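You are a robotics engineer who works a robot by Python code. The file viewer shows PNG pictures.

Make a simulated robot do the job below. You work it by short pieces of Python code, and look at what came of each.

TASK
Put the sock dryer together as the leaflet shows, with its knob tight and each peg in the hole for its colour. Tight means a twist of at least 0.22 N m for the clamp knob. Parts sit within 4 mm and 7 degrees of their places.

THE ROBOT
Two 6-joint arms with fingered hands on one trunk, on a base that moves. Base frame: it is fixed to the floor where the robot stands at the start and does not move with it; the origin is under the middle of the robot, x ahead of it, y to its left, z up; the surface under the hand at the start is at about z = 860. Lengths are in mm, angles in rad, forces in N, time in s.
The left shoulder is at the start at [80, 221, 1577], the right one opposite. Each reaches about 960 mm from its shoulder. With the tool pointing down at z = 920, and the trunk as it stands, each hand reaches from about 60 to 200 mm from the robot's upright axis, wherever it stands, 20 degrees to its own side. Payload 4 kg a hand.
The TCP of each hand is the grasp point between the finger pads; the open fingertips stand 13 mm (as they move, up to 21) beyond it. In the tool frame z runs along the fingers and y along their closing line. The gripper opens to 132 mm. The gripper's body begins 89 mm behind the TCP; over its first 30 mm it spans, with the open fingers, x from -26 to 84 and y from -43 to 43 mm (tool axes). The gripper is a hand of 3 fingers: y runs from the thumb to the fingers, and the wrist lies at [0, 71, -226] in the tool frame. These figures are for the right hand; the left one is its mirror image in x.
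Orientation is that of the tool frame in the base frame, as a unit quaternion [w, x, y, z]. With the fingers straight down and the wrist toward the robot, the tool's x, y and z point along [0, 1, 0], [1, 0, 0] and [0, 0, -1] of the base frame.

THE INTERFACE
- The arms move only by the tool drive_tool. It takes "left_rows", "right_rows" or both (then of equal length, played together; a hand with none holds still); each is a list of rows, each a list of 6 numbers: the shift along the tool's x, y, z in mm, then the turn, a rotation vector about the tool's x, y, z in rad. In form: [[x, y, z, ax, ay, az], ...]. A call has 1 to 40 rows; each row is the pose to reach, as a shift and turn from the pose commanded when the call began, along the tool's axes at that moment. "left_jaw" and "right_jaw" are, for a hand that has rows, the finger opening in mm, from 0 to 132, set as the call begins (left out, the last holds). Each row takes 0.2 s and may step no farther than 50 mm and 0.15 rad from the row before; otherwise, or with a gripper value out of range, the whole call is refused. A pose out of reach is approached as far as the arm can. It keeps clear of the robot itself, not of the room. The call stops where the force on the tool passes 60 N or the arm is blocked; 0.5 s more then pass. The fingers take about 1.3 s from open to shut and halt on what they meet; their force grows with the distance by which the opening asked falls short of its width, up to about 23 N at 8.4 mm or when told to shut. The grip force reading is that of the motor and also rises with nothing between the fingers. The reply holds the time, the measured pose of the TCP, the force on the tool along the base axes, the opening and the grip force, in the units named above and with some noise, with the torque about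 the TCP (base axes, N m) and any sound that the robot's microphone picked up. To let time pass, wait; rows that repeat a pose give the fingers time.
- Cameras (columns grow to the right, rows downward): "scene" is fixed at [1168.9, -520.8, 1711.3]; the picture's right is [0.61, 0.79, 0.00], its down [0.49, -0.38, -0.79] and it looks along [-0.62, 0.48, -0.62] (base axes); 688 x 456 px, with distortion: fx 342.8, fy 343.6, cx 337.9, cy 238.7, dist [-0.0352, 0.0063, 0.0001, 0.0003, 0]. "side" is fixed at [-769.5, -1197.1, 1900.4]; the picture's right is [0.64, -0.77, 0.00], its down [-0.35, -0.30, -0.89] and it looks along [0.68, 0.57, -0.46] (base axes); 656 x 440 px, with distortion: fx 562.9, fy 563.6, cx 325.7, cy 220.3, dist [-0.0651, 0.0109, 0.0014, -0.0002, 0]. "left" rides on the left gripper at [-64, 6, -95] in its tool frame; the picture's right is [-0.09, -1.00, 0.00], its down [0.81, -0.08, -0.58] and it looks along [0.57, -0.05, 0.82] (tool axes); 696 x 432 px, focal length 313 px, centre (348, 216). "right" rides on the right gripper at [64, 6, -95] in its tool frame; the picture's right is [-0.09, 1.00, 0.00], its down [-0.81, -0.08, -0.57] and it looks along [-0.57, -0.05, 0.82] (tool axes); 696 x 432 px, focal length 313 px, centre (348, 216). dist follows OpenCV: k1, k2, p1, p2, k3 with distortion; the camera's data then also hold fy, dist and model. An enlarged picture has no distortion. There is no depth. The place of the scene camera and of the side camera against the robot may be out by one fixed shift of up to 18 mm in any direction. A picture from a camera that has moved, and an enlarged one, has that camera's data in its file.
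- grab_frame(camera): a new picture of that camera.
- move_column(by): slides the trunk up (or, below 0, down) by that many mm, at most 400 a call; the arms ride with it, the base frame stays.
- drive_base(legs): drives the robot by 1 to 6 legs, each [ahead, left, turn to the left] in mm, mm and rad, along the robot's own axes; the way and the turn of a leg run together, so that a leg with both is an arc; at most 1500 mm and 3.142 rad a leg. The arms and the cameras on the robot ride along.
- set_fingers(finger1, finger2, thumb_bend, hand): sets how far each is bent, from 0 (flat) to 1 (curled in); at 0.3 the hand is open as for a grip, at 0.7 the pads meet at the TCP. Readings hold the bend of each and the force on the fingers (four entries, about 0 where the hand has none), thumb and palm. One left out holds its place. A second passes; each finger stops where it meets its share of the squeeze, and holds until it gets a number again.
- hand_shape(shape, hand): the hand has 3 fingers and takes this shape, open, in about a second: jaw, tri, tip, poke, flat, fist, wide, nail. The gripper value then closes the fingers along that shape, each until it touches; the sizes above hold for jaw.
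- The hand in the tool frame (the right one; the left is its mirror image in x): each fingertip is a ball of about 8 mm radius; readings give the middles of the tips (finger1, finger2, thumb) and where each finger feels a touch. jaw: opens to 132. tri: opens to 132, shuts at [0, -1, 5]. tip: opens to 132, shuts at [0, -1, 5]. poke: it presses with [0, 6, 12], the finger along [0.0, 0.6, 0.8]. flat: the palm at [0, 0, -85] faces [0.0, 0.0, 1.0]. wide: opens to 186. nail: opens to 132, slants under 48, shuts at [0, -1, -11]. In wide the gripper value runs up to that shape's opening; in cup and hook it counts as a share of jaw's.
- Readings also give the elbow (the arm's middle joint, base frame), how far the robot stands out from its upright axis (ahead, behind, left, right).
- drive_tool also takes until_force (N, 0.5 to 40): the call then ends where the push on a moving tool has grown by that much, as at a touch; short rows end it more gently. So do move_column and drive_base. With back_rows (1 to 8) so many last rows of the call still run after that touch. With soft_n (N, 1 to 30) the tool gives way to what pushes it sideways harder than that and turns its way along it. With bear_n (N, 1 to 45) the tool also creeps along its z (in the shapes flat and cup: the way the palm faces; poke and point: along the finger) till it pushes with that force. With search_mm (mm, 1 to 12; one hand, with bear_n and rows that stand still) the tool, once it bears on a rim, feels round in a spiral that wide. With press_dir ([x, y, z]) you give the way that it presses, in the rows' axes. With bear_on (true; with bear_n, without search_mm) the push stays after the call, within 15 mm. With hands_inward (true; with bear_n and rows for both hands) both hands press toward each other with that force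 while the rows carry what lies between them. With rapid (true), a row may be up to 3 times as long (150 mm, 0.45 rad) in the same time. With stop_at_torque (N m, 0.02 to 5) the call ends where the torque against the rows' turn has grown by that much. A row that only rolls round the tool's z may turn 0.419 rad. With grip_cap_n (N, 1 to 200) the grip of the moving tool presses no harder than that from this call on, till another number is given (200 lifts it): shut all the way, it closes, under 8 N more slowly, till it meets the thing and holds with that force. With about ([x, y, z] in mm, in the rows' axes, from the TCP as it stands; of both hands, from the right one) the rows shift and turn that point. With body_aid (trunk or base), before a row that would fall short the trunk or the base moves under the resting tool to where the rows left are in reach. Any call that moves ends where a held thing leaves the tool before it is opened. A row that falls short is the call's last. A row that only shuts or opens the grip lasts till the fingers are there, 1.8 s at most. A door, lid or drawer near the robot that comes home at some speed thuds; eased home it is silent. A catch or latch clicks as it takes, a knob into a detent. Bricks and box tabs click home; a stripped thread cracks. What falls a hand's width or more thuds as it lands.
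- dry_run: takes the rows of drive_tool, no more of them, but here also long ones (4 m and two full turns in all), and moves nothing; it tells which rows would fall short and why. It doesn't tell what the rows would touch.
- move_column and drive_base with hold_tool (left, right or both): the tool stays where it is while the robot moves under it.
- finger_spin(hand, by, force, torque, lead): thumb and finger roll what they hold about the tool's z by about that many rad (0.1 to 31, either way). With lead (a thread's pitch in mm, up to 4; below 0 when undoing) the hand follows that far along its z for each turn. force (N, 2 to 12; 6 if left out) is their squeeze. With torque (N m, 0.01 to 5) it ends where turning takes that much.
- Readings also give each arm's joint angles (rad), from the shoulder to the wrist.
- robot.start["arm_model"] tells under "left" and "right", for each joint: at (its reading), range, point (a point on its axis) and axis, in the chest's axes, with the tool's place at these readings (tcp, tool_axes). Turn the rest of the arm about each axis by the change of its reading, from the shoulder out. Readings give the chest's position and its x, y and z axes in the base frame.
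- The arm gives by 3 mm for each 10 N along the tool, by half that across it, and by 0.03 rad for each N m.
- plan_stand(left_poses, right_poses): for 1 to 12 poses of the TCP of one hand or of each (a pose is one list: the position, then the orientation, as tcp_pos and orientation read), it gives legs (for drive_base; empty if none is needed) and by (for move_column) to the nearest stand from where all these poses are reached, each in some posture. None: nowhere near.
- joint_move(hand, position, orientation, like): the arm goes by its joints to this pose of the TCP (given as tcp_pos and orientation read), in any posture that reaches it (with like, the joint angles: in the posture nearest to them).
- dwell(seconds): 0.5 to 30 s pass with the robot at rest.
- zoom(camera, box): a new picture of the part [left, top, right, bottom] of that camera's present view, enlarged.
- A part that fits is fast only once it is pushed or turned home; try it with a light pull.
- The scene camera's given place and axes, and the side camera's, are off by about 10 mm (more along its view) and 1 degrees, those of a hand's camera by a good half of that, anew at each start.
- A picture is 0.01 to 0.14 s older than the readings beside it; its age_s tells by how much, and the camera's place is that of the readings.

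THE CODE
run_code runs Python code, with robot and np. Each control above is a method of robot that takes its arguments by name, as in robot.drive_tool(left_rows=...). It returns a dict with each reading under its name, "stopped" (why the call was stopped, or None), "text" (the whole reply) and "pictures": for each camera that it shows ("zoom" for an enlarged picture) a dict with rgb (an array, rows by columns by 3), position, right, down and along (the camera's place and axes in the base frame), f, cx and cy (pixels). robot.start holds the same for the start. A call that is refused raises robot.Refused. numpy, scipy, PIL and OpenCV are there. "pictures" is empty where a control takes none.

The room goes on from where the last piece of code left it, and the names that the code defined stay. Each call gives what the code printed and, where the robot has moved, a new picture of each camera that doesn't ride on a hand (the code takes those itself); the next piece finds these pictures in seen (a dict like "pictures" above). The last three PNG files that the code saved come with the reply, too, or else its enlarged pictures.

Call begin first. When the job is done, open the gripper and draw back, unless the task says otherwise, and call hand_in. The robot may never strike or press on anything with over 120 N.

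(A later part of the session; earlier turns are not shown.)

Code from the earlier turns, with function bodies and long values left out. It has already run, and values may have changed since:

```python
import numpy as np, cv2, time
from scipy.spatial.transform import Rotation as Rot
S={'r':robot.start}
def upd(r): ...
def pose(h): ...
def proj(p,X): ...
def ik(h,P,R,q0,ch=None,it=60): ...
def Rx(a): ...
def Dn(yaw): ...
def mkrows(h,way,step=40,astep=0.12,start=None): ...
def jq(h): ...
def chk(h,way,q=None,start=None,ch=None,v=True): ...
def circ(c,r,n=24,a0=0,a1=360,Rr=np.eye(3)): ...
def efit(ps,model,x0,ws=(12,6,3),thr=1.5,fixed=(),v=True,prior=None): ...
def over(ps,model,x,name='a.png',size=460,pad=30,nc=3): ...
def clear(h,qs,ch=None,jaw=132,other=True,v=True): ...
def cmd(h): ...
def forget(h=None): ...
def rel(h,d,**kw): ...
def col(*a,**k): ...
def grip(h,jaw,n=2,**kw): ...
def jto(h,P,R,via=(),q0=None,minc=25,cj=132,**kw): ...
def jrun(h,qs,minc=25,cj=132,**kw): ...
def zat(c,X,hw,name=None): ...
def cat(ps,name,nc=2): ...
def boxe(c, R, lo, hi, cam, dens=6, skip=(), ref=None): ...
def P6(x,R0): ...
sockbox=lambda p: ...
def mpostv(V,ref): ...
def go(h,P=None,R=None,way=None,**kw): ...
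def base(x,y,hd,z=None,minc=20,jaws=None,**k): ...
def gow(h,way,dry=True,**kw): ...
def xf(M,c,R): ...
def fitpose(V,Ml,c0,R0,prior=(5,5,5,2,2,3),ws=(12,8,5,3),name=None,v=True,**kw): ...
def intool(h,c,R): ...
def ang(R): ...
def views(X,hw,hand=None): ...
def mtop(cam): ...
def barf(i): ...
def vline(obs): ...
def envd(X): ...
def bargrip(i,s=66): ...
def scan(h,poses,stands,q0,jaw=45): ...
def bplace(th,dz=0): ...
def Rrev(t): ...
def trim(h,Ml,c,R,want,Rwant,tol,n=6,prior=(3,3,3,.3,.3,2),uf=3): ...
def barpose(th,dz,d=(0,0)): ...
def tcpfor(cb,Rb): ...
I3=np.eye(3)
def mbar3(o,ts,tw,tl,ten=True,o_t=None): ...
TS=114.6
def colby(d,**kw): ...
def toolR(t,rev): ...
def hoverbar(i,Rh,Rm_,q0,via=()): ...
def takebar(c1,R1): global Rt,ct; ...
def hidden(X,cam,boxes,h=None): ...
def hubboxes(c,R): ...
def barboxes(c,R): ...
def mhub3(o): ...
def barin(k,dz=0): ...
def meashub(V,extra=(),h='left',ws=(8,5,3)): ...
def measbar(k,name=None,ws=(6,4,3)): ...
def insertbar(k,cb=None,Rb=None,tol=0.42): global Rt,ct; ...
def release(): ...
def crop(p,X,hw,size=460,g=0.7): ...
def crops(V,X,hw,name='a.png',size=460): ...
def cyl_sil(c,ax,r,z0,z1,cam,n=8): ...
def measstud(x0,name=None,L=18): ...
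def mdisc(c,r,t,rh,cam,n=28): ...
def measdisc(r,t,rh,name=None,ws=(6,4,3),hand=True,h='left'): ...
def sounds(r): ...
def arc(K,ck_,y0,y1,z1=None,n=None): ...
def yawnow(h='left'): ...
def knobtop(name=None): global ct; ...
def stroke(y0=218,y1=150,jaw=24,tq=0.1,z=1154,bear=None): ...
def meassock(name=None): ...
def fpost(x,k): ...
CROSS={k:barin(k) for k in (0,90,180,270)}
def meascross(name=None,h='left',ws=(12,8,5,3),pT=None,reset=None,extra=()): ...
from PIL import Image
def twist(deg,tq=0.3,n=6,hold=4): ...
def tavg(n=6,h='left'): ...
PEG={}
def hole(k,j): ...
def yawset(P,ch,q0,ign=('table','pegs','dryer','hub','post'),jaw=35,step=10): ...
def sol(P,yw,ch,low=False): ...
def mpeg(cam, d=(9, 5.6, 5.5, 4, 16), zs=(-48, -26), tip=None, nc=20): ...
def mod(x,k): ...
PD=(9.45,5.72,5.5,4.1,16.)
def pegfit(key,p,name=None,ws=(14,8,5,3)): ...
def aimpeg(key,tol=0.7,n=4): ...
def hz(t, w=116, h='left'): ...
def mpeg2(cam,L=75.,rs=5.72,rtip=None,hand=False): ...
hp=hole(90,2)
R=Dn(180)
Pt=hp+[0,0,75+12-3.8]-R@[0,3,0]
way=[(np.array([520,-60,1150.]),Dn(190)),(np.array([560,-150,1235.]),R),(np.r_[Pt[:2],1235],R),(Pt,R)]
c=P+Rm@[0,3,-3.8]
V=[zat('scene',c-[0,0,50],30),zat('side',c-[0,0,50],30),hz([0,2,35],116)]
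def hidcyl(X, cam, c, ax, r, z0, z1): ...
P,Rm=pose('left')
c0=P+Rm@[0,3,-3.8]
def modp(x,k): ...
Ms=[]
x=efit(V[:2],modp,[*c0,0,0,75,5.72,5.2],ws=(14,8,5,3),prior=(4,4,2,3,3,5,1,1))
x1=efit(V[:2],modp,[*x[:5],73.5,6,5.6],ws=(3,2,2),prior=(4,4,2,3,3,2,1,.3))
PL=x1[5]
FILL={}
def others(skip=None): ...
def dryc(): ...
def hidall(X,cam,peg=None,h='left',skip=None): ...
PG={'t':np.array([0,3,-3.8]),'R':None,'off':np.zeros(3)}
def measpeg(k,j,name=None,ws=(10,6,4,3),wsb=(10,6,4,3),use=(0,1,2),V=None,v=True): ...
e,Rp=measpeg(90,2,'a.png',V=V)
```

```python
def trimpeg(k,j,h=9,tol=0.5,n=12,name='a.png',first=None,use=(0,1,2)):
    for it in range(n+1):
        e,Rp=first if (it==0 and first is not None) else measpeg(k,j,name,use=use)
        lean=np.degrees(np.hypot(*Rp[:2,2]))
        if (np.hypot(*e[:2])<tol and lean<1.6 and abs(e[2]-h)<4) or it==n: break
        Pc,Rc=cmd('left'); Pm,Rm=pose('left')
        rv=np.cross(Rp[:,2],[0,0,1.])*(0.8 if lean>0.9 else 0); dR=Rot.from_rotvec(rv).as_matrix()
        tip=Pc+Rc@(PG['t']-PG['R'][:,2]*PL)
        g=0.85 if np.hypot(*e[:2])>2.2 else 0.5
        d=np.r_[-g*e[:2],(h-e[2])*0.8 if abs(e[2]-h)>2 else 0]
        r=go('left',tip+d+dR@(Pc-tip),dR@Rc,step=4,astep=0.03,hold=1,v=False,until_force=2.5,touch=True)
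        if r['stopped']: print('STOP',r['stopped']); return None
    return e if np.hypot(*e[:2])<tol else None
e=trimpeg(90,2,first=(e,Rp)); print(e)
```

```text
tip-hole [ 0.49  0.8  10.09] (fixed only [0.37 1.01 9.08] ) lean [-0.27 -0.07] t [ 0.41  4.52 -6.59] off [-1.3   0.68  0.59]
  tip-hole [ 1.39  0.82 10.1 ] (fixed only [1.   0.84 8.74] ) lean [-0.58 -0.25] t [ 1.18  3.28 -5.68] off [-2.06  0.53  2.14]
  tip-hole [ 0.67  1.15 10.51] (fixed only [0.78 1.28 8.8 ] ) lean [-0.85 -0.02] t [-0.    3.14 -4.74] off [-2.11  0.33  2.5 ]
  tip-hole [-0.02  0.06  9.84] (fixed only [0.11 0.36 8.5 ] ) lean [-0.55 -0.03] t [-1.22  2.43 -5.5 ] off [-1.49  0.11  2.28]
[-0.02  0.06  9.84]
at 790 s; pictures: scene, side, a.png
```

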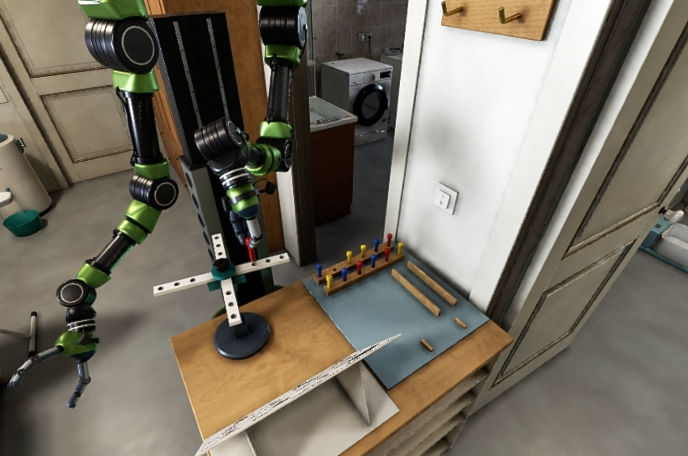

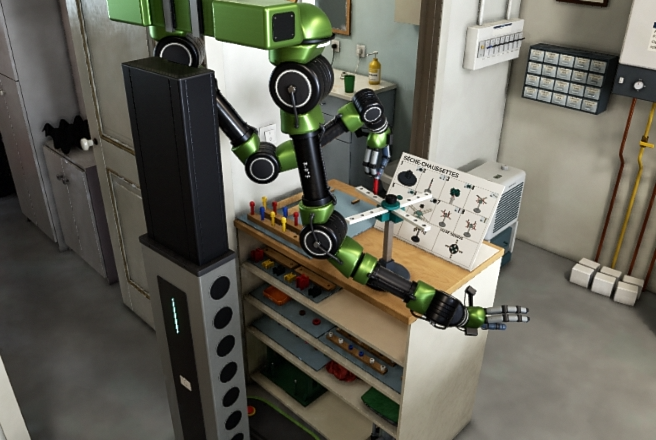

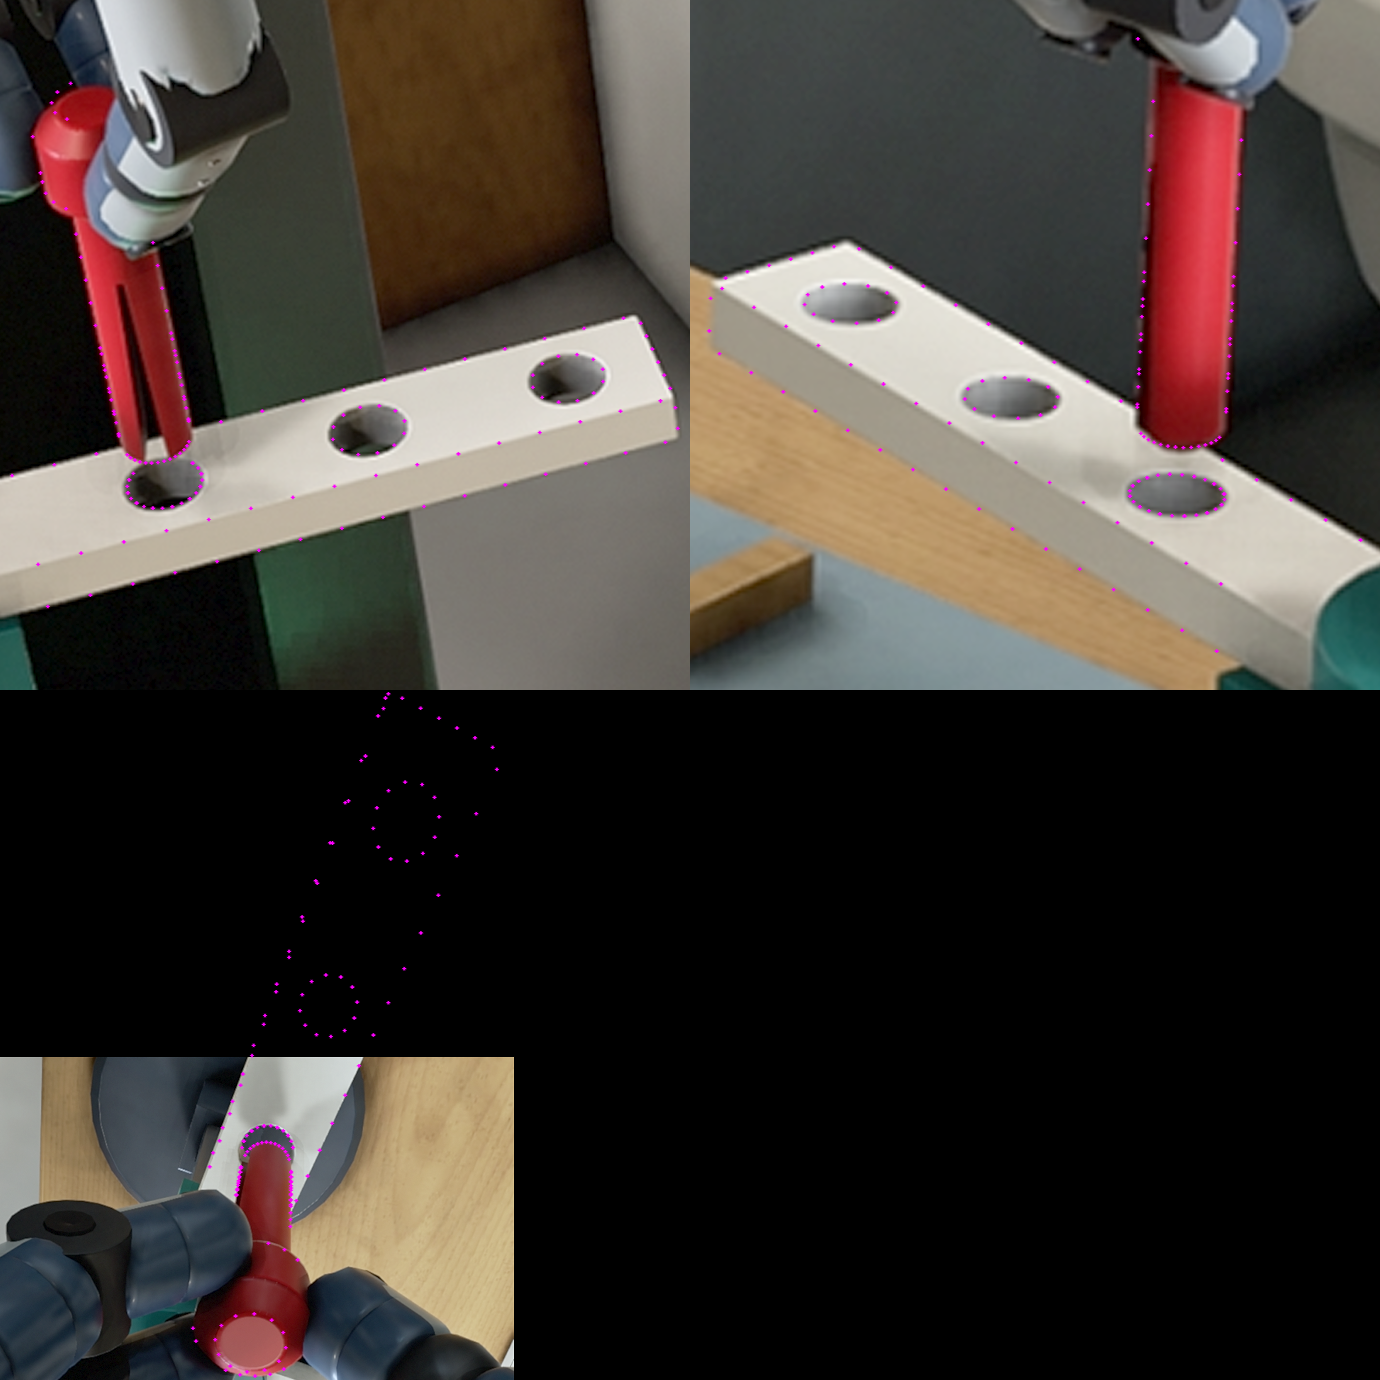

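```python
r=colby(-22,until_force=2)
hp=hole(90,2)
V=[zat('scene',hp+[0,0,20],30),zat('side',hp+[0,0,20],30),hz([0,2,35],116)]
cat(V,'b.png')
```

```text
colby -22 dTCP [  2.2   1.8 -22.1] F [0.4, -0.1, 0.0] [0.01, 0.02, -0.02] None
at 792 s; pictures: scene, side, b.png
```

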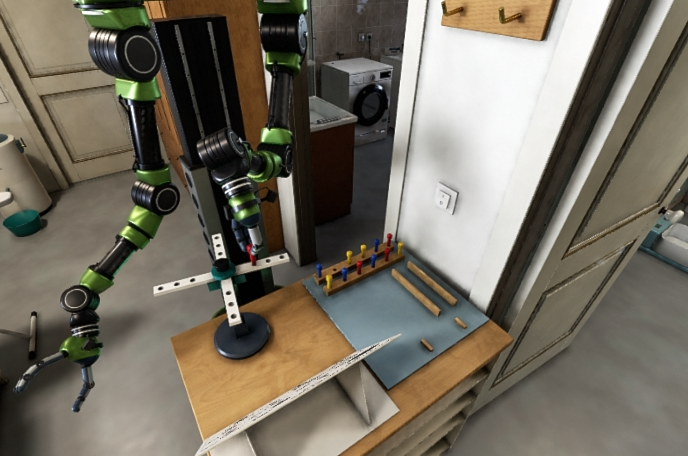

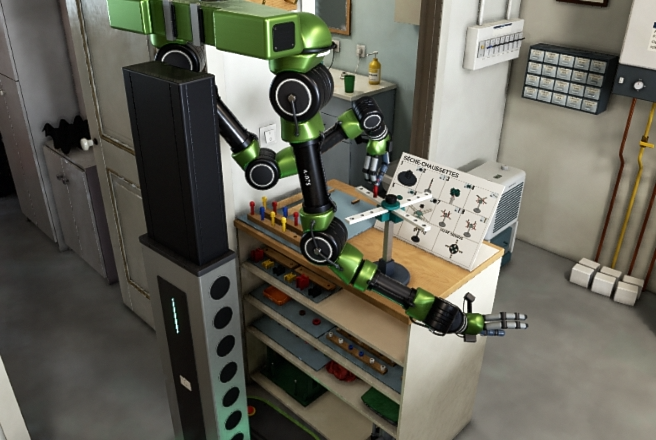

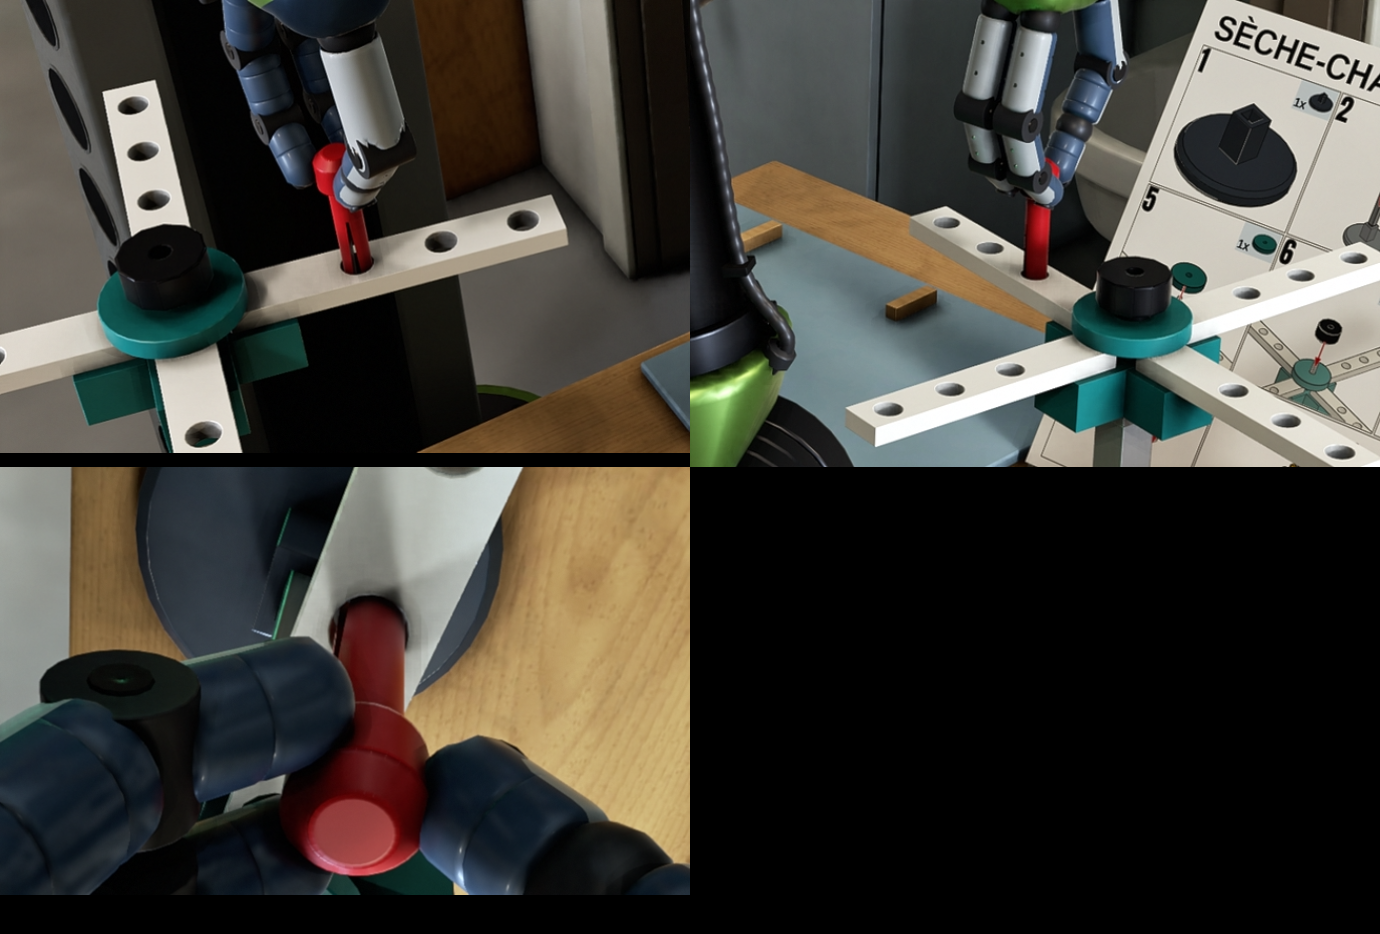

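```python
r=colby(-42,until_force=2)
V=[zat('scene',hp+[0,0,0],30),zat('side',hp+[0,0,0],30),hz([0,2,10],116)]
cat(V,'b.png'); print(pose('left')[0],r['left_finger forces'])
```

```text
colby -42 dTCP [  0.1  -1.4 -41.3] F [-0.4, 0.0, 0.8] [-0.04, -0.02, 0.02] None
[ 548.  -296.  1136.5] [7.8, 6.5, 0.1, 0.0, 11.5, 0.1]
at 796 s; pictures: scene, side, b.png
```

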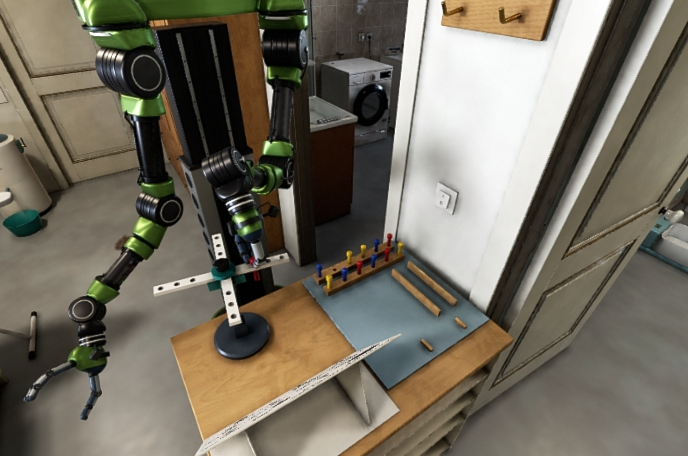

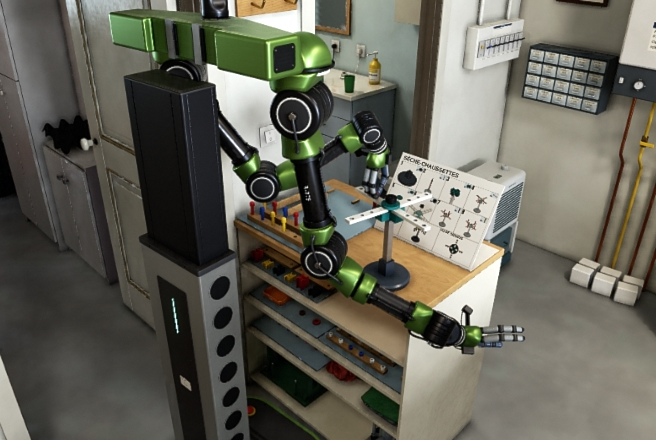

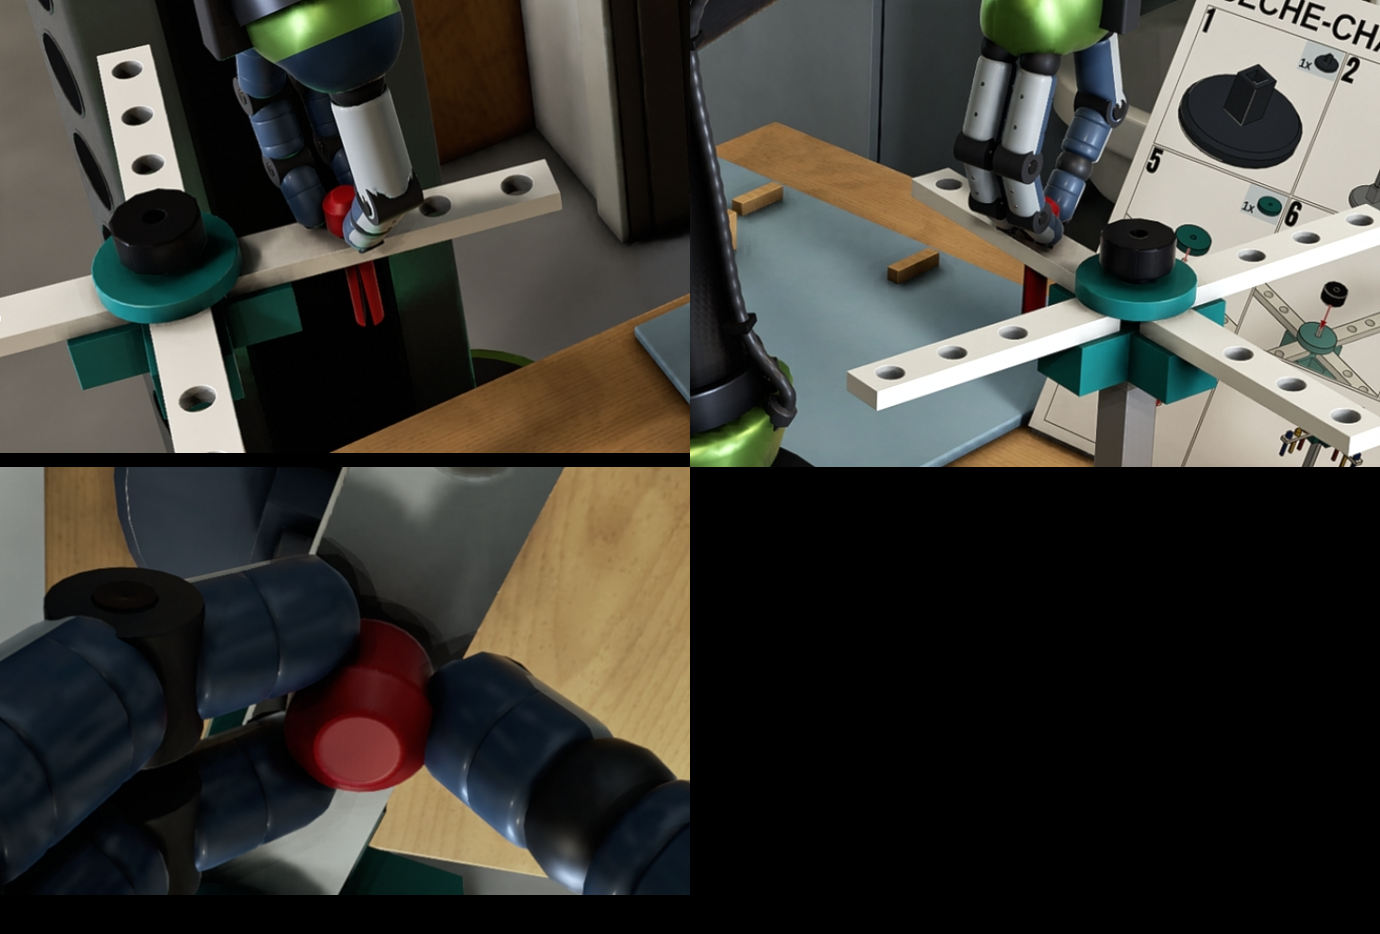

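```python
r=grip('left',26,4); print(sounds(r),r['left_wrist_force'])
r=colby(64)
FILL[(90,2)]='r'
V=[zat('scene',hp+[0,0,0],30),zat('side',hp+[0,0,0],30),hz([0,2,60],116)]
def seated(k,j,V=None,name=None):
    hp=hole(k,j); V=V or [zat('scene',hp,30),zat('side',hp,30)]; c0=hp+[0,0,16]; Ml=[]
    for p in V:
        cam=p['position']; M=mpeg2(cam-c0,PL,5.95,5.6); X=M[:,:3]+c0
        hid=hidall(X,cam,None,'left',skip=(k,j))|hidden(X,cam,[barboxes(*CROSS[kk])[0] for kk in CROSS])|((M[:,2]<-17)&(M[:,2]>-27))
        for o in others((k,j)): hid|=hidcyl(X,cam,o,np.array([0,0,1.]),6.8,-60,0)
        Ml.append(M[~hid])
    c,R=fitpose(V,Ml,c0,I3,prior=(2,2,3,3,3,.01),ws=(8,5,3),v=False,name=name)
    print('  peg',(k,j),FILL.get((k,j)),'head underside - hole',c-R[:,2]*16-hp,'lean',np.degrees(R[:2,2])); return c,R
meascross(); seated(90,2,V[:2],'a.png'); cat(V,'b.png')
```

```text
left P [ 547.8 -296.  1136.3] z [-0.03, 0.001, -1.0] y [-1.0, -0.003, 0.03] F [0.8, -0.5, -0.9] T [-0.02, -0.05, 0.04] open 27.8 gf 0.0 stop None
  tips [[-11.9, 21.3, 4.8], [11.6, 21.6, 5.2], [0.0, -21.6, 3.6]] [0.0, 0.0, 0.1, 0.1, 0.1, 0.0]
[] [0.8, -0.5, -0.9]
colby 64 dTCP [-1.2  0.1 62.2] F [-0.7, -1.4, -0.1] [0.01, -0.02, -0.01] None
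  bar 0 outer hole [ 663.31 -406.07 1123.95] yaw -15.6 droop -0.3 tenon [ 552.93 -375.25 1123.31]
  bar 90 outer hole [ 561.86 -225.9  1123.11] yaw -15.6 droop -0.1 tenon [ 531.13 -336.3  1122.81]
  bar 180 outer hole [ 381.89 -327.05 1122.6 ] yaw -15.6 droop 0.2 tenon [ 492.25 -357.94 1123.08]
  bar 270 outer hole [ 483.38 -507.46 1123.52] yaw -15.6 droop -0.3 tenon [ 514.12 -397.06 1122.95]
  peg (90, 2) r head underside - hole [-0.13  0.11  1.15] lean [ 0.63 -0.31]
at 799 s; pictures: scene, side, a.png, b.png
```

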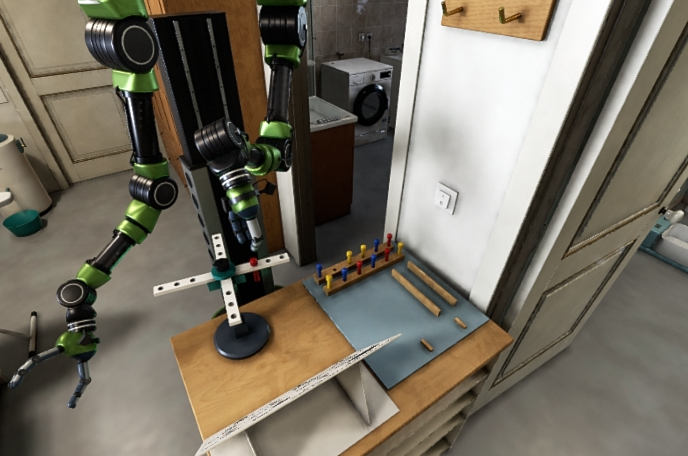

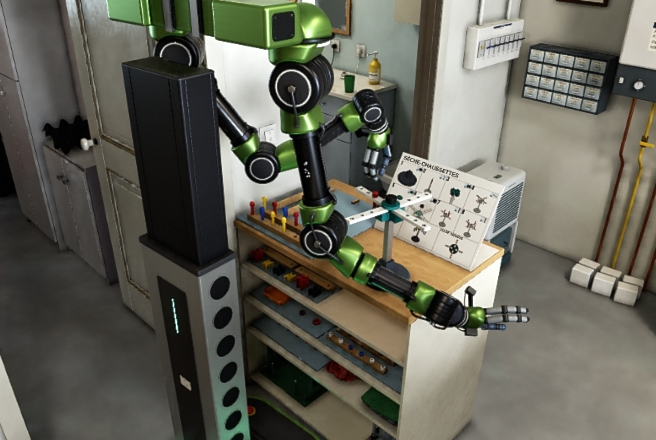

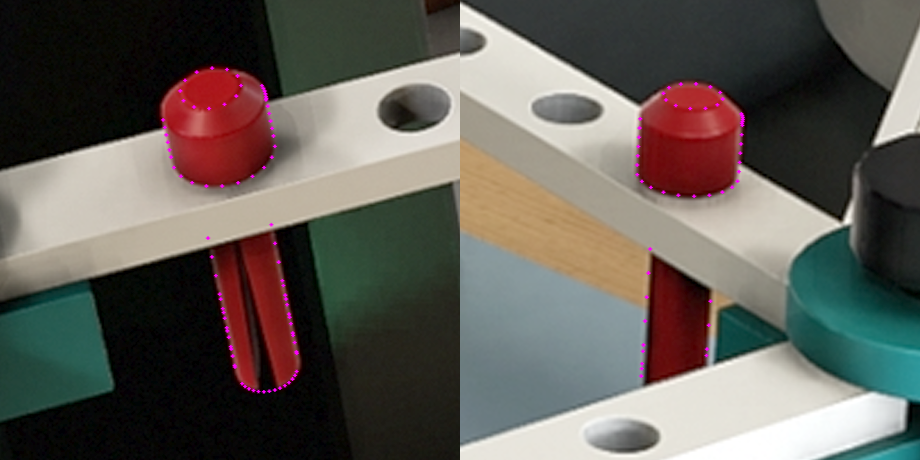

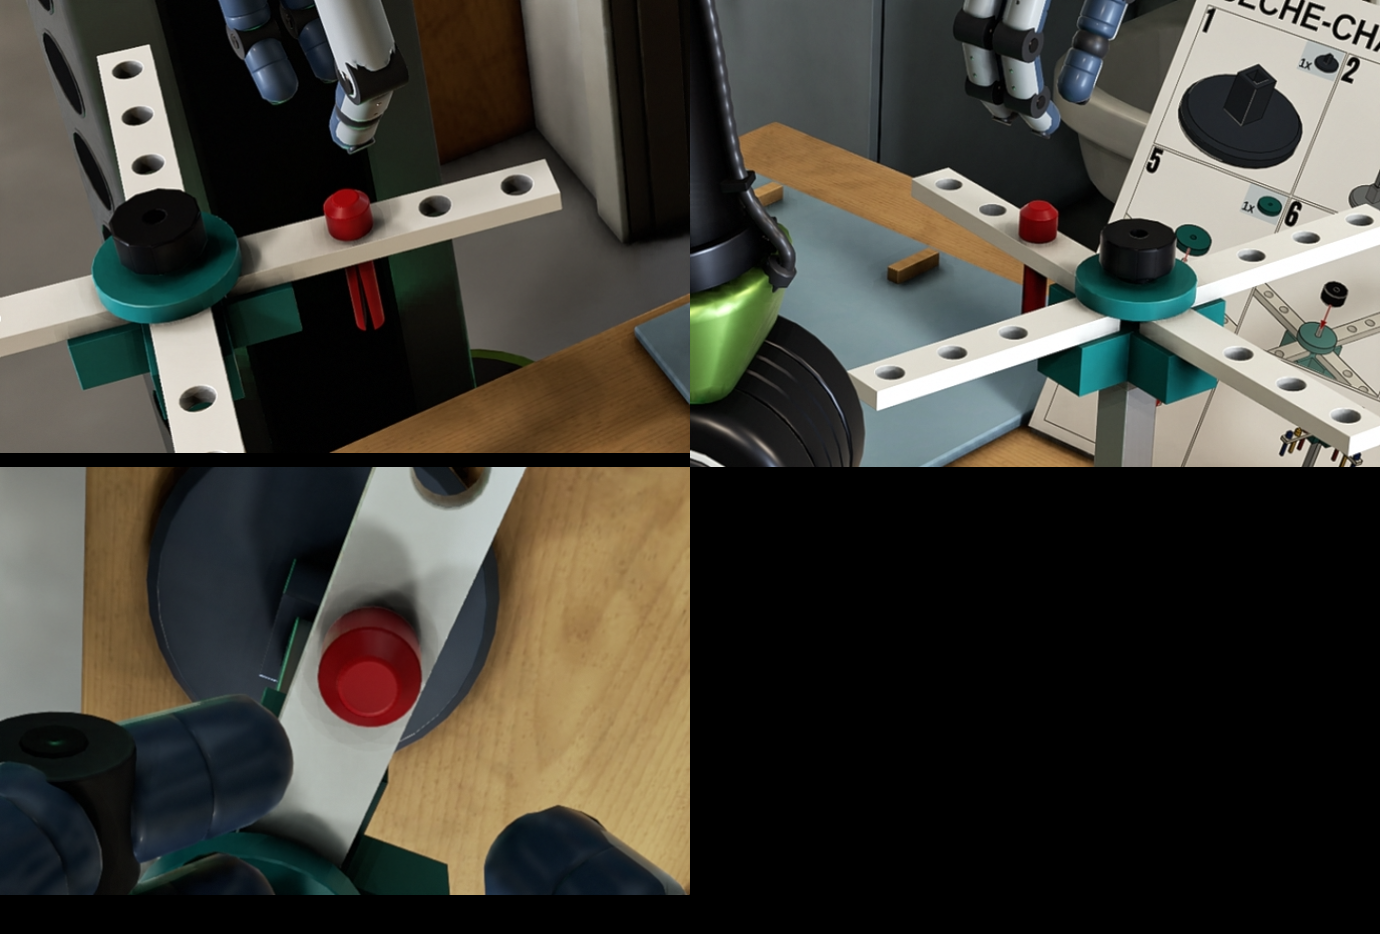

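```python
def inimg(p,X,m=3):
    uv=proj(p,X); H,W=p['rgb'].shape[:2]; return (uv[:,0]>m)&(uv[:,1]>m)&(uv[:,0]<W-m)&(uv[:,1]<H-m)
EZ=np.array([0,0,1.])
def measpeg(k,j,name=None,ws=(10,6,4,3),wsb=(8,5,3),use=(0,1,2),V=None,v=True):
    P,Rm=pose('left'); cr=P+Rm@PG['t']; c0=cr+PG['off']; R0=Rm@PG['R']
    cb,Rb=CROSS[k]; hp=hole(k,j)
    V=V or [zat('scene',hp+[0,0,35],30),zat('side',hp+[0,0,35],30),hz([0,2,50],87)]
    PG['V']=V; V=[V[i] for i in use]
    def vis(p,c0,R0,cb,Rb,o):
        cam=p['position']+o; ish=p['hand']=='left'; of=c0-cr
        M=mpeg2(R0.T@(cam-c0),PL,5.95,5.6,ish); X=xf(M,c0,R0)[:,:3]
        hid=hidden(X-of,cam-of,[],'left')|((M[:,2]<-17)&hidcyl(X,cam,c0,R0[:,2],10,-16.5,-2))
        if not ish: hid|=hidall(X,cam,None,None)|hidden(X,cam,[barboxes(*CROSS[kk])[0] for kk in CROSS])
        else: hid|=M[:,2]>-40
        hid|=(X[:,2]<hp[2]+0.5)|~inimg(p,X-o)
        B=mbar3(Rb.T@(cam-cb),TS,12,22,ten=False); B=np.vstack([B,circ([36*j,0,0],6.4,24)]); B=B[(B[:,0]<100)]
        X=xf(B,cb,Rb)[:,:3]; hb=hidall(X,cam,(c0,R0),'left')|hidden(X,cam,[barboxes(cb,Rb)[0]])|~inimg(p,X-o)
        for o_ in others(): hb|=hidcyl(X,cam,o_,EZ,6.8,-60,-10)
        return M[~hid],B[~hb]
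    o=np.zeros(3); fx=[p for p in V if p['hand']!='left']; hd=[p for p in V if p['hand']=='left']
    MB=[vis(p,c0,R0,cb,Rb,o) for p in fx]
    c1,R1=fitpose(fx,[m[0][m[0][:,2]>-PL+0.5] for m in MB],c0,R0,prior=(3,3,1.,2,2,.01),ws=ws,v=False)
    cb1,Rb1=fitpose(fx,[m[1] for m in MB],cb,Rb,prior=(3,3,1,.3,.3,1),ws=wsb,v=False)
    o=c1-cr
    if hd:
        M,B=vis(hd[0],c1,R1,cb1,Rb1,o)
        o=o-efit(hd,lambda x,_: np.vstack([xf(M,c1+x-o,R1),xf(B,cb1+x-o,Rb1)]),[0,0,0],ws=(24,14,8),prior=(2,2,1),v=False)
    MB=[vis(p,c1,R1,cb1,Rb1,o*(p['hand']=='left')) for p in V]
    def mod(x,i):
        d=-x[11:14]*(V[i]['hand']=='left'); c,R=P6(list(x[:5])+[0],R1); c2,R2=P6(x[5:11],Rb1)
        return np.vstack([xf(MB[i][0],c+d,R),xf(MB[i][1],c2+d,R2)])
    x=efit(V,mod,[*c1,0,0,*cb1,0,0,0,*o],ws=(5,3,2),prior=(2,2,1,2,2,2,2,1,.3,.3,1,2,2,2),v=False)
    c,R=P6(list(x[:5])+[0],R1); CROSS[k]=P6(x[5:11],Rb1); hp=hole(k,j)
    PG['off']=c-cr; PG['R']=Rm.T@R
    tip=c-R[:,2]*PL; e=tip-hp; ef=c1-R1[:,2]*PL-(cb1+Rb1@[36*j,0,0]); tl=np.degrees(R[:2,2])
    if v: print('  tip-hole',e,'(fixed only',ef,') lean',tl,'off',PG['off'],'n',[(len(a),len(b)) for a,b in MB])
    if name: over(V,mod,x,name,size=460,nc=3,pad=5)
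    PG['ef']=ef
    return ((e+ef)/2 if len(fx)==2 else e),R
def aimpeg(key,tol=0.9,n=6):
    for it in range(n+1):
        p=hz([0,2,70],87); c,R=pegfit(key,p,'c.png',ws=(24,14,8,4)); P,Rm=pose('left'); t=Rm.T@(c-P); e=Rm@np.array([t[0]+0.3,t[1]-2.3,0]); e[2]=0
        print('  peg in tool',t,'e',e)
        if np.abs(e).max()<tol or it==n: break
        go('left',cmd('left')[0]+e*(0.85 if np.abs(e).max()>2.2 else 0.5),cmd('left')[1],v=False,hold=1,touch=True)
    return t
def chestto(z=1576):
    d=z-S['r']['chest position'][2]
    if abs(d)>3: colby(d)
WP=np.array([560,-150,1235.])
def ok_way(way,minc=12):
    rows,poses=mkrows('left',way,start=cmd('left')); q=jq('left'); qs=[]
    for P,R in poses: q,e,mg=ik('left',P,R,q); assert e<3e-3 and mg>0.03,(P,q,e,mg); qs.append(q)
    b=clear('left',qs,jaw=30,v=False); b={k:v for k,v in b.items() if v[0]<45}; print('  way clear',b)
    assert all(v[0]>=minc for v in b.values()),b
def topeg(key,yw):
    P,Rm=pose('left'); y0=yawnow()%360; R=Dn(yw); Pt=PEG[key][1]+[0,0,57]-R@[0,2.3,0]; way=[]
    if P[1]<-160 or P[2]>1150:
        yc=(np.clip(y0,165,195) if y0>135 else np.clip(y0,70,100))
        way+=[(np.r_[P[:2],1225],Dn(y0)),(WP-[0,0,10],Dn(yc))]
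        ym=(yc+yw)/2; way+=[(np.array([530,min(-60+0.5*(Pt[1]+60),100),1110.]),Dn(ym))]
    if Pt[1]>200: way+=[(Pt+[0,-50,25],R)]
    way+=[(Pt,R)]
    ok_way(way); go('left',way=way,jaw=32,hold=1)
def pick(key):
    t=aimpeg(key); r=colby(-(t[2]+3.2),until_force=3); assert not r['stopped']
    r=grip('left',11.5,4); r=upd(robot.drive_tool(left_rows=[[0]*6]*4,left_jaw=7.5)); print('  grip',r['left_finger forces'],r['left_wrist_force'],r['left_opening'])
    assert min(r['left_finger forces'][i] for i in (0,1,4))>2.5
    r=colby(t[2]+3.2,until_force=6); assert not r['stopped']; print('  held',r['left_finger forces'])
    P,Rm=pose('left'); PG.update(t=np.array([0,3,-3.8]),R=Rm.T@Rx(0),off=np.array([-1.5,0,2.]))
    p=hz([0,2,30],116); Image.fromarray(p['rgb']).save('c.png'); return p
def tohole(k,j,yw):
    P,Rm=pose('left'); y0=yawnow()%360; R=Dn(yw); hp=hole(k,j); Pt=hp+[0,0,PL+13-3.8-2]-R@[0,3,0]-np.r_[PG['off'][:2],0]; way=[]
    if P[1]>200: way+=[(P+[0,-15,30],Rm),(P+[0,-60,60],Rm)]
    else: way+=[(P+[0,0,40],Rm)]
    yc=(np.clip(yw,165,195) if yw>135 else np.clip(yw,70,100))
    way+=[(np.array([530,min(-60+0.5*(P[1]+60),100),1130.]),Dn((y0+yc)/2)),(WP+[0,0,3],Dn(yc)),(np.r_[Pt[:2],1238],R),(Pt,R)]
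    ok_way(way); go('left',way=way,hold=1); print('  held',S['r']['left_finger forces'])
    PG['R']=pose('left')[1].T@np.eye(3)
topeg(('f',2),205); p=pick(('f',2))
```

```text
way clear {'pegs': (44, 'finger')}
left P [ 558.6   56.6 1002.1] z [-0.0, -0.004, -1.0] y [-0.908, -0.42, 0.002] F [0.2, 0.0, 0.2] T [0.01, 0.06, 0.02] open 33.2 gf 0.1 stop None
  peg in tool [-1.17  2.99 59.31] e [-0.99  0.5   0.  ]
  peg in tool [-1.15  3.36 59.31] e [-1.32  0.33  0.  ]
  peg in tool [-1.31  3.36 59.3 ] e [-1.39  0.47  0.  ]
  peg in tool [-0.05  0.26 59.21] e [1.95 0.63 0.  ]
  peg in tool [-0.21  0.44 58.82] e [1.72 0.7  0.  ]
  peg in tool [-0.75  4.5  58.13] e [-2.18 -0.52  0.  ]
  peg in tool [ 0.96  1.84 57.92] e [ 0.94 -0.95  0.  ]
colby -61.11891678590363 dTCP [ -0.2   0.6 -60.2] F [-0.3, -0.1, 0.9] [0.01, -0.02, 0.0] None
left P [557.2  58.2 939.1] z [-0.0, -0.004, -1.0] y [-0.908, -0.42, 0.002] F [-0.6, 0.1, 0.3] T [0.01, 0.01, 0.0] open 12.4 gf 3.1 stop None
  tips [[-11.7, 13.3, 5.2], [11.5, 14.5, 4.6], [1.3, -13.6, 3.9]] [1.1, 1.2, 0.0, 0.0, 2.3, 0.0]
  grip [5.9, 5.0, 0.0, 0.1, 10.5, 0.1] [-0.9, -0.4, -0.5] 11.8
colby 61.11891678590363 dTCP [ 0.   0.  61.2] F [0.1, 0.2, -0.4] [-0.02, -0.03, 0.01] None
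  held [5.6, 5.2, 0.0, 0.0, 10.8, 0.1]
at 818 s; pictures: scene, side, c.png
```

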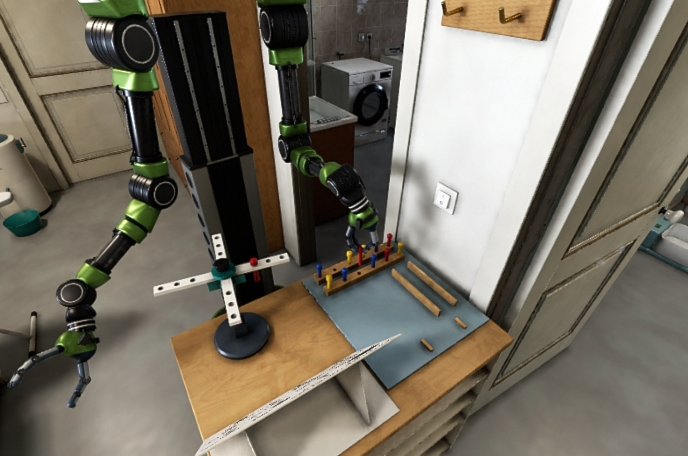

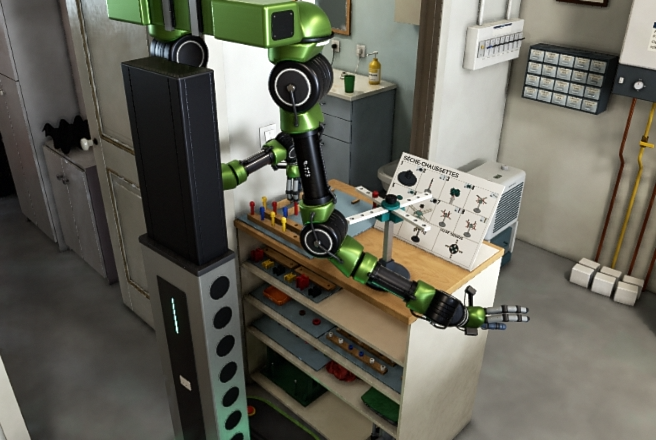

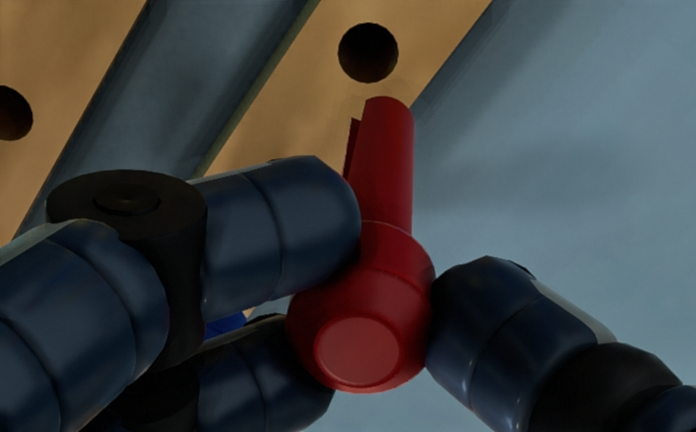

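```python
tohole(0,2,185)
e=trimpeg(0,2); print(e)
```

```text
way clear {}
left P [ 600.  -385.4 1202.4] z [0.002, 0.009, -1.0] y [-0.996, -0.086, -0.003] F [0.4, 0.7, -0.1] T [0.01, -0.01, 0.0] open 11.4 gf 10.6 stop None
  held [4.8, 4.7, 0.0, 0.0, 8.0, 0.1]
  tip-hole [ 3.06  2.42 11.81] (fixed only [ 2.27  2.26 10.67] ) lean [-0.1  -0.87] off [-0.51  0.09  3.98] n [(59, 95), (52, 114), (38, 55)]
  tip-hole [ 0.74  0.44 11.17] (fixed only [0.15 0.3  9.95] ) lean [-1.29 -1.07] off [-1.14 -0.08  3.72] n [(57, 95), (52, 114), (40, 59)]
  tip-hole [ 0.67 -1.07 12.05] (fixed only [ 0.32 -0.89 10.79] ) lean [-0.73 -0.06] off [-1.77  0.19  3.26] n [(58, 82), (51, 114), (41, 58)]
  tip-hole [-1.46 -0.94 10.27] (fixed only [-1.87 -0.65  8.73] ) lean [ 0.81 -0.19] off [-0.06 -0.46  3.27] n [(57, 82), (51, 113), (40, 57)]
  tip-hole [-0.62 -1.43  9.66] (fixed only [-0.92 -1.41  8.67] ) lean [0.38 0.51] off [-0.47 -0.24  2.84] n [(57, 80), (51, 113), (39, 59)]
  tip-hole [-0.16 -0.73 10.54] (fixed only [-0.43 -0.72  9.36] ) lean [0.31 0.54] off [-0.67  0.06  2.58] n [(57, 82), (51, 114), (39, 57)]
  tip-hole [-0.13 -0.51 10.8 ] (fixed only [-0.38 -0.44  9.66] ) lean [0.25 0.56] off [-0.69  0.11  2.84] n [(57, 82), (51, 114), (39, 57)]
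  tip-hole [ 0.02 -0.01  9.94] (fixed only [-0.14 -0.    8.91] ) lean [0.59 0.43] off [-1.58 -1.36  2.46] n [(57, 81), (51, 114), (39, 52)]
[-0.06 -0.01  9.42]
at 829 s; pictures: scene, side, a.png
```

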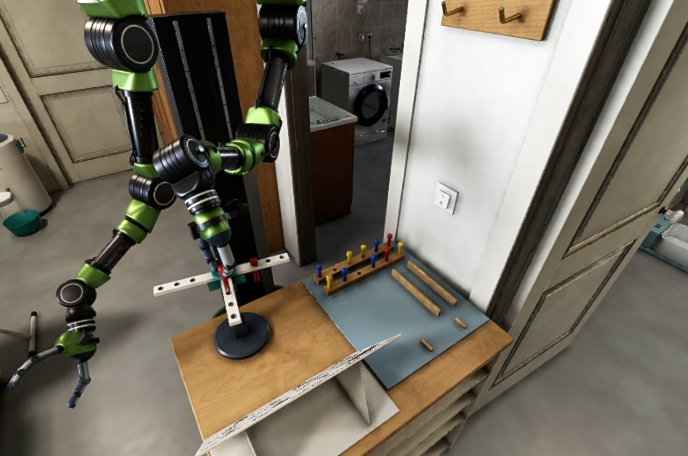

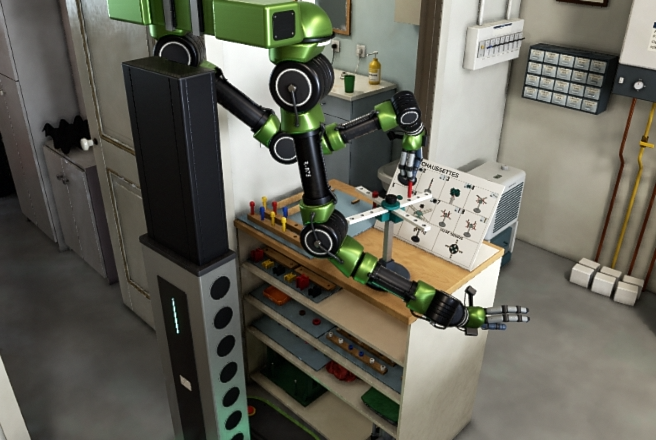

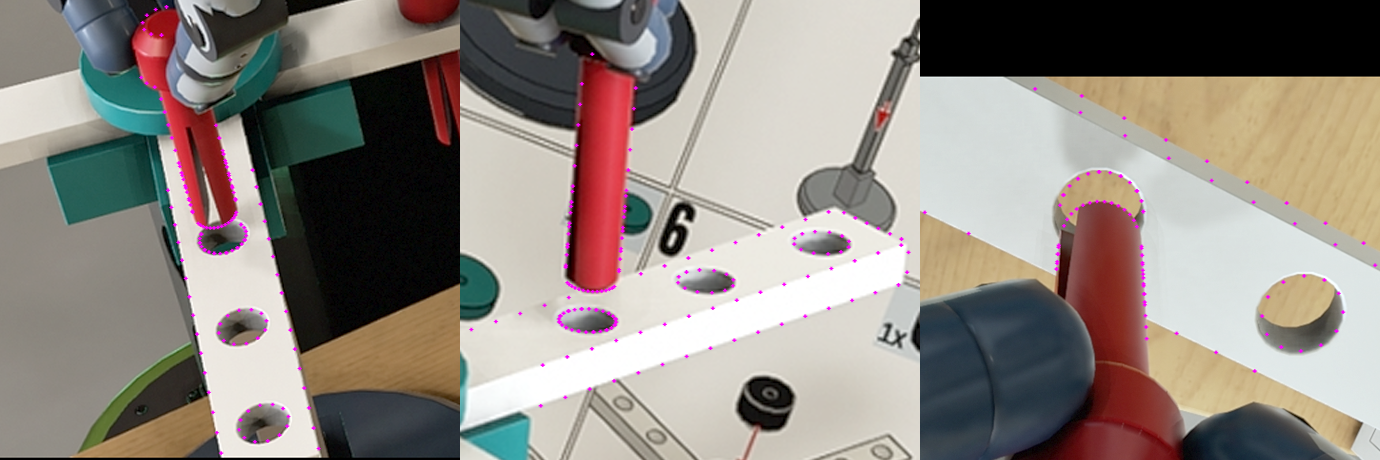

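```python
def insert(k,j,e,cn,gap=3.6):
    d1=e[2]+12; r=colby(-d1,until_force=2)
    if r['stopped']: print('TOUCH at entry'); return False
    d2=(PL-17)-12-gap+0.0; r=colby(-d2,until_force=2); print('  fingers',r['left_finger forces'])
    if r['stopped']: print('TOUCH on the way'); return False
    release(k,j,cn); return True
def release(k,j,cn):
    r=upd(robot.drive_tool(left_rows=[[0]*6]*4,left_jaw=24)); print('  open',r['left_opening'],r['left_finger forces'],r['left_wrist_force'],sounds(r))
    r=colby(1576-S['r']['chest position'][2],until_force=2); assert not r['stopped']
    FILL[(k,j)]=cn; mcross(); seated(k,j,None,'a.png')
def mcross(name=None,ws=(10,6,4,3)):
    V=views([522.3,-367,1120],135); out=[]; s=''
    for k in (0,90,180,270):
        c0,R0=CROSS[k]; Ml=[]
        for p in V:
            cam=p['position']; M=mbar3(R0.T@(cam-c0),TS,12,22,ten=False); M=M[M[:,0]<108]; X=xf(M,c0,R0)[:,:3]
            hid=hidall(X,cam)|hidden(X,cam,barboxes(c0,R0)[:1])
            for o_ in others(): hid|=hidcyl(X,cam,o_,EZ,6.8,-60,-10)
            Ml.append(M[~hid])
        c,R=fitpose(V,Ml,c0,R0,prior=(5,5,2,1,1,2),ws=ws,v=False); CROSS[k]=(c,R); out.append([xf(M,c,R) for M in Ml])
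    a=CROSS[0][0]-CROSS[180][0]; b=CROSS[90][0]-CROSS[270][0]
    print('  cross centre',dryc(),'yaw %.2f %.2f'%(np.degrees(np.arctan2(a[1],a[0])),np.degrees(np.arctan2(b[1],b[0]))-90),'tilt %.2f %.2f'%(np.degrees(a[2]/291),np.degrees(b[2]/291)),'len %.1f %.1f'%(np.linalg.norm(a),np.linalg.norm(b)))
    if name: over(V,lambda x,j: np.vstack([o[j] for o in out]),None,name,size=690,nc=2)
    return V
insert(0,2,e,'r')
```

```text
colby -21.424854222659633 dTCP [ -0.1  -0.9 -21.3] F [0.4, 0.4, 0.2] [0.0, -0.02, 0.01] None
colby -42.340573857656814 dTCP [ -0.2   0.8 -42.4] F [-0.4, 0.2, -0.4] [0.03, -0.02, 0.0] None
  fingers [4.6, 4.8, 0.0, 0.0, 7.2, 0.1]
  open 25.4 [0.0, 0.0, 0.0, 0.0, 0.0, 0.0] [-0.2, -0.1, -0.9] []
colby 62.40000000000009 dTCP [-0.6 -0.7 63.2] F [0.5, -1.1, -0.9] [0.03, 0.01, -0.02] None
  cross centre [ 522.09 -366.94 1123.73] yaw -15.04 -15.43 tilt -0.06 -0.08 len 294.0 292.0
  peg (0, 2) r head underside - hole [0.1  0.43 0.52] lean [1.42 0.98]
at 840 s; pictures: scene, side, a.png
```

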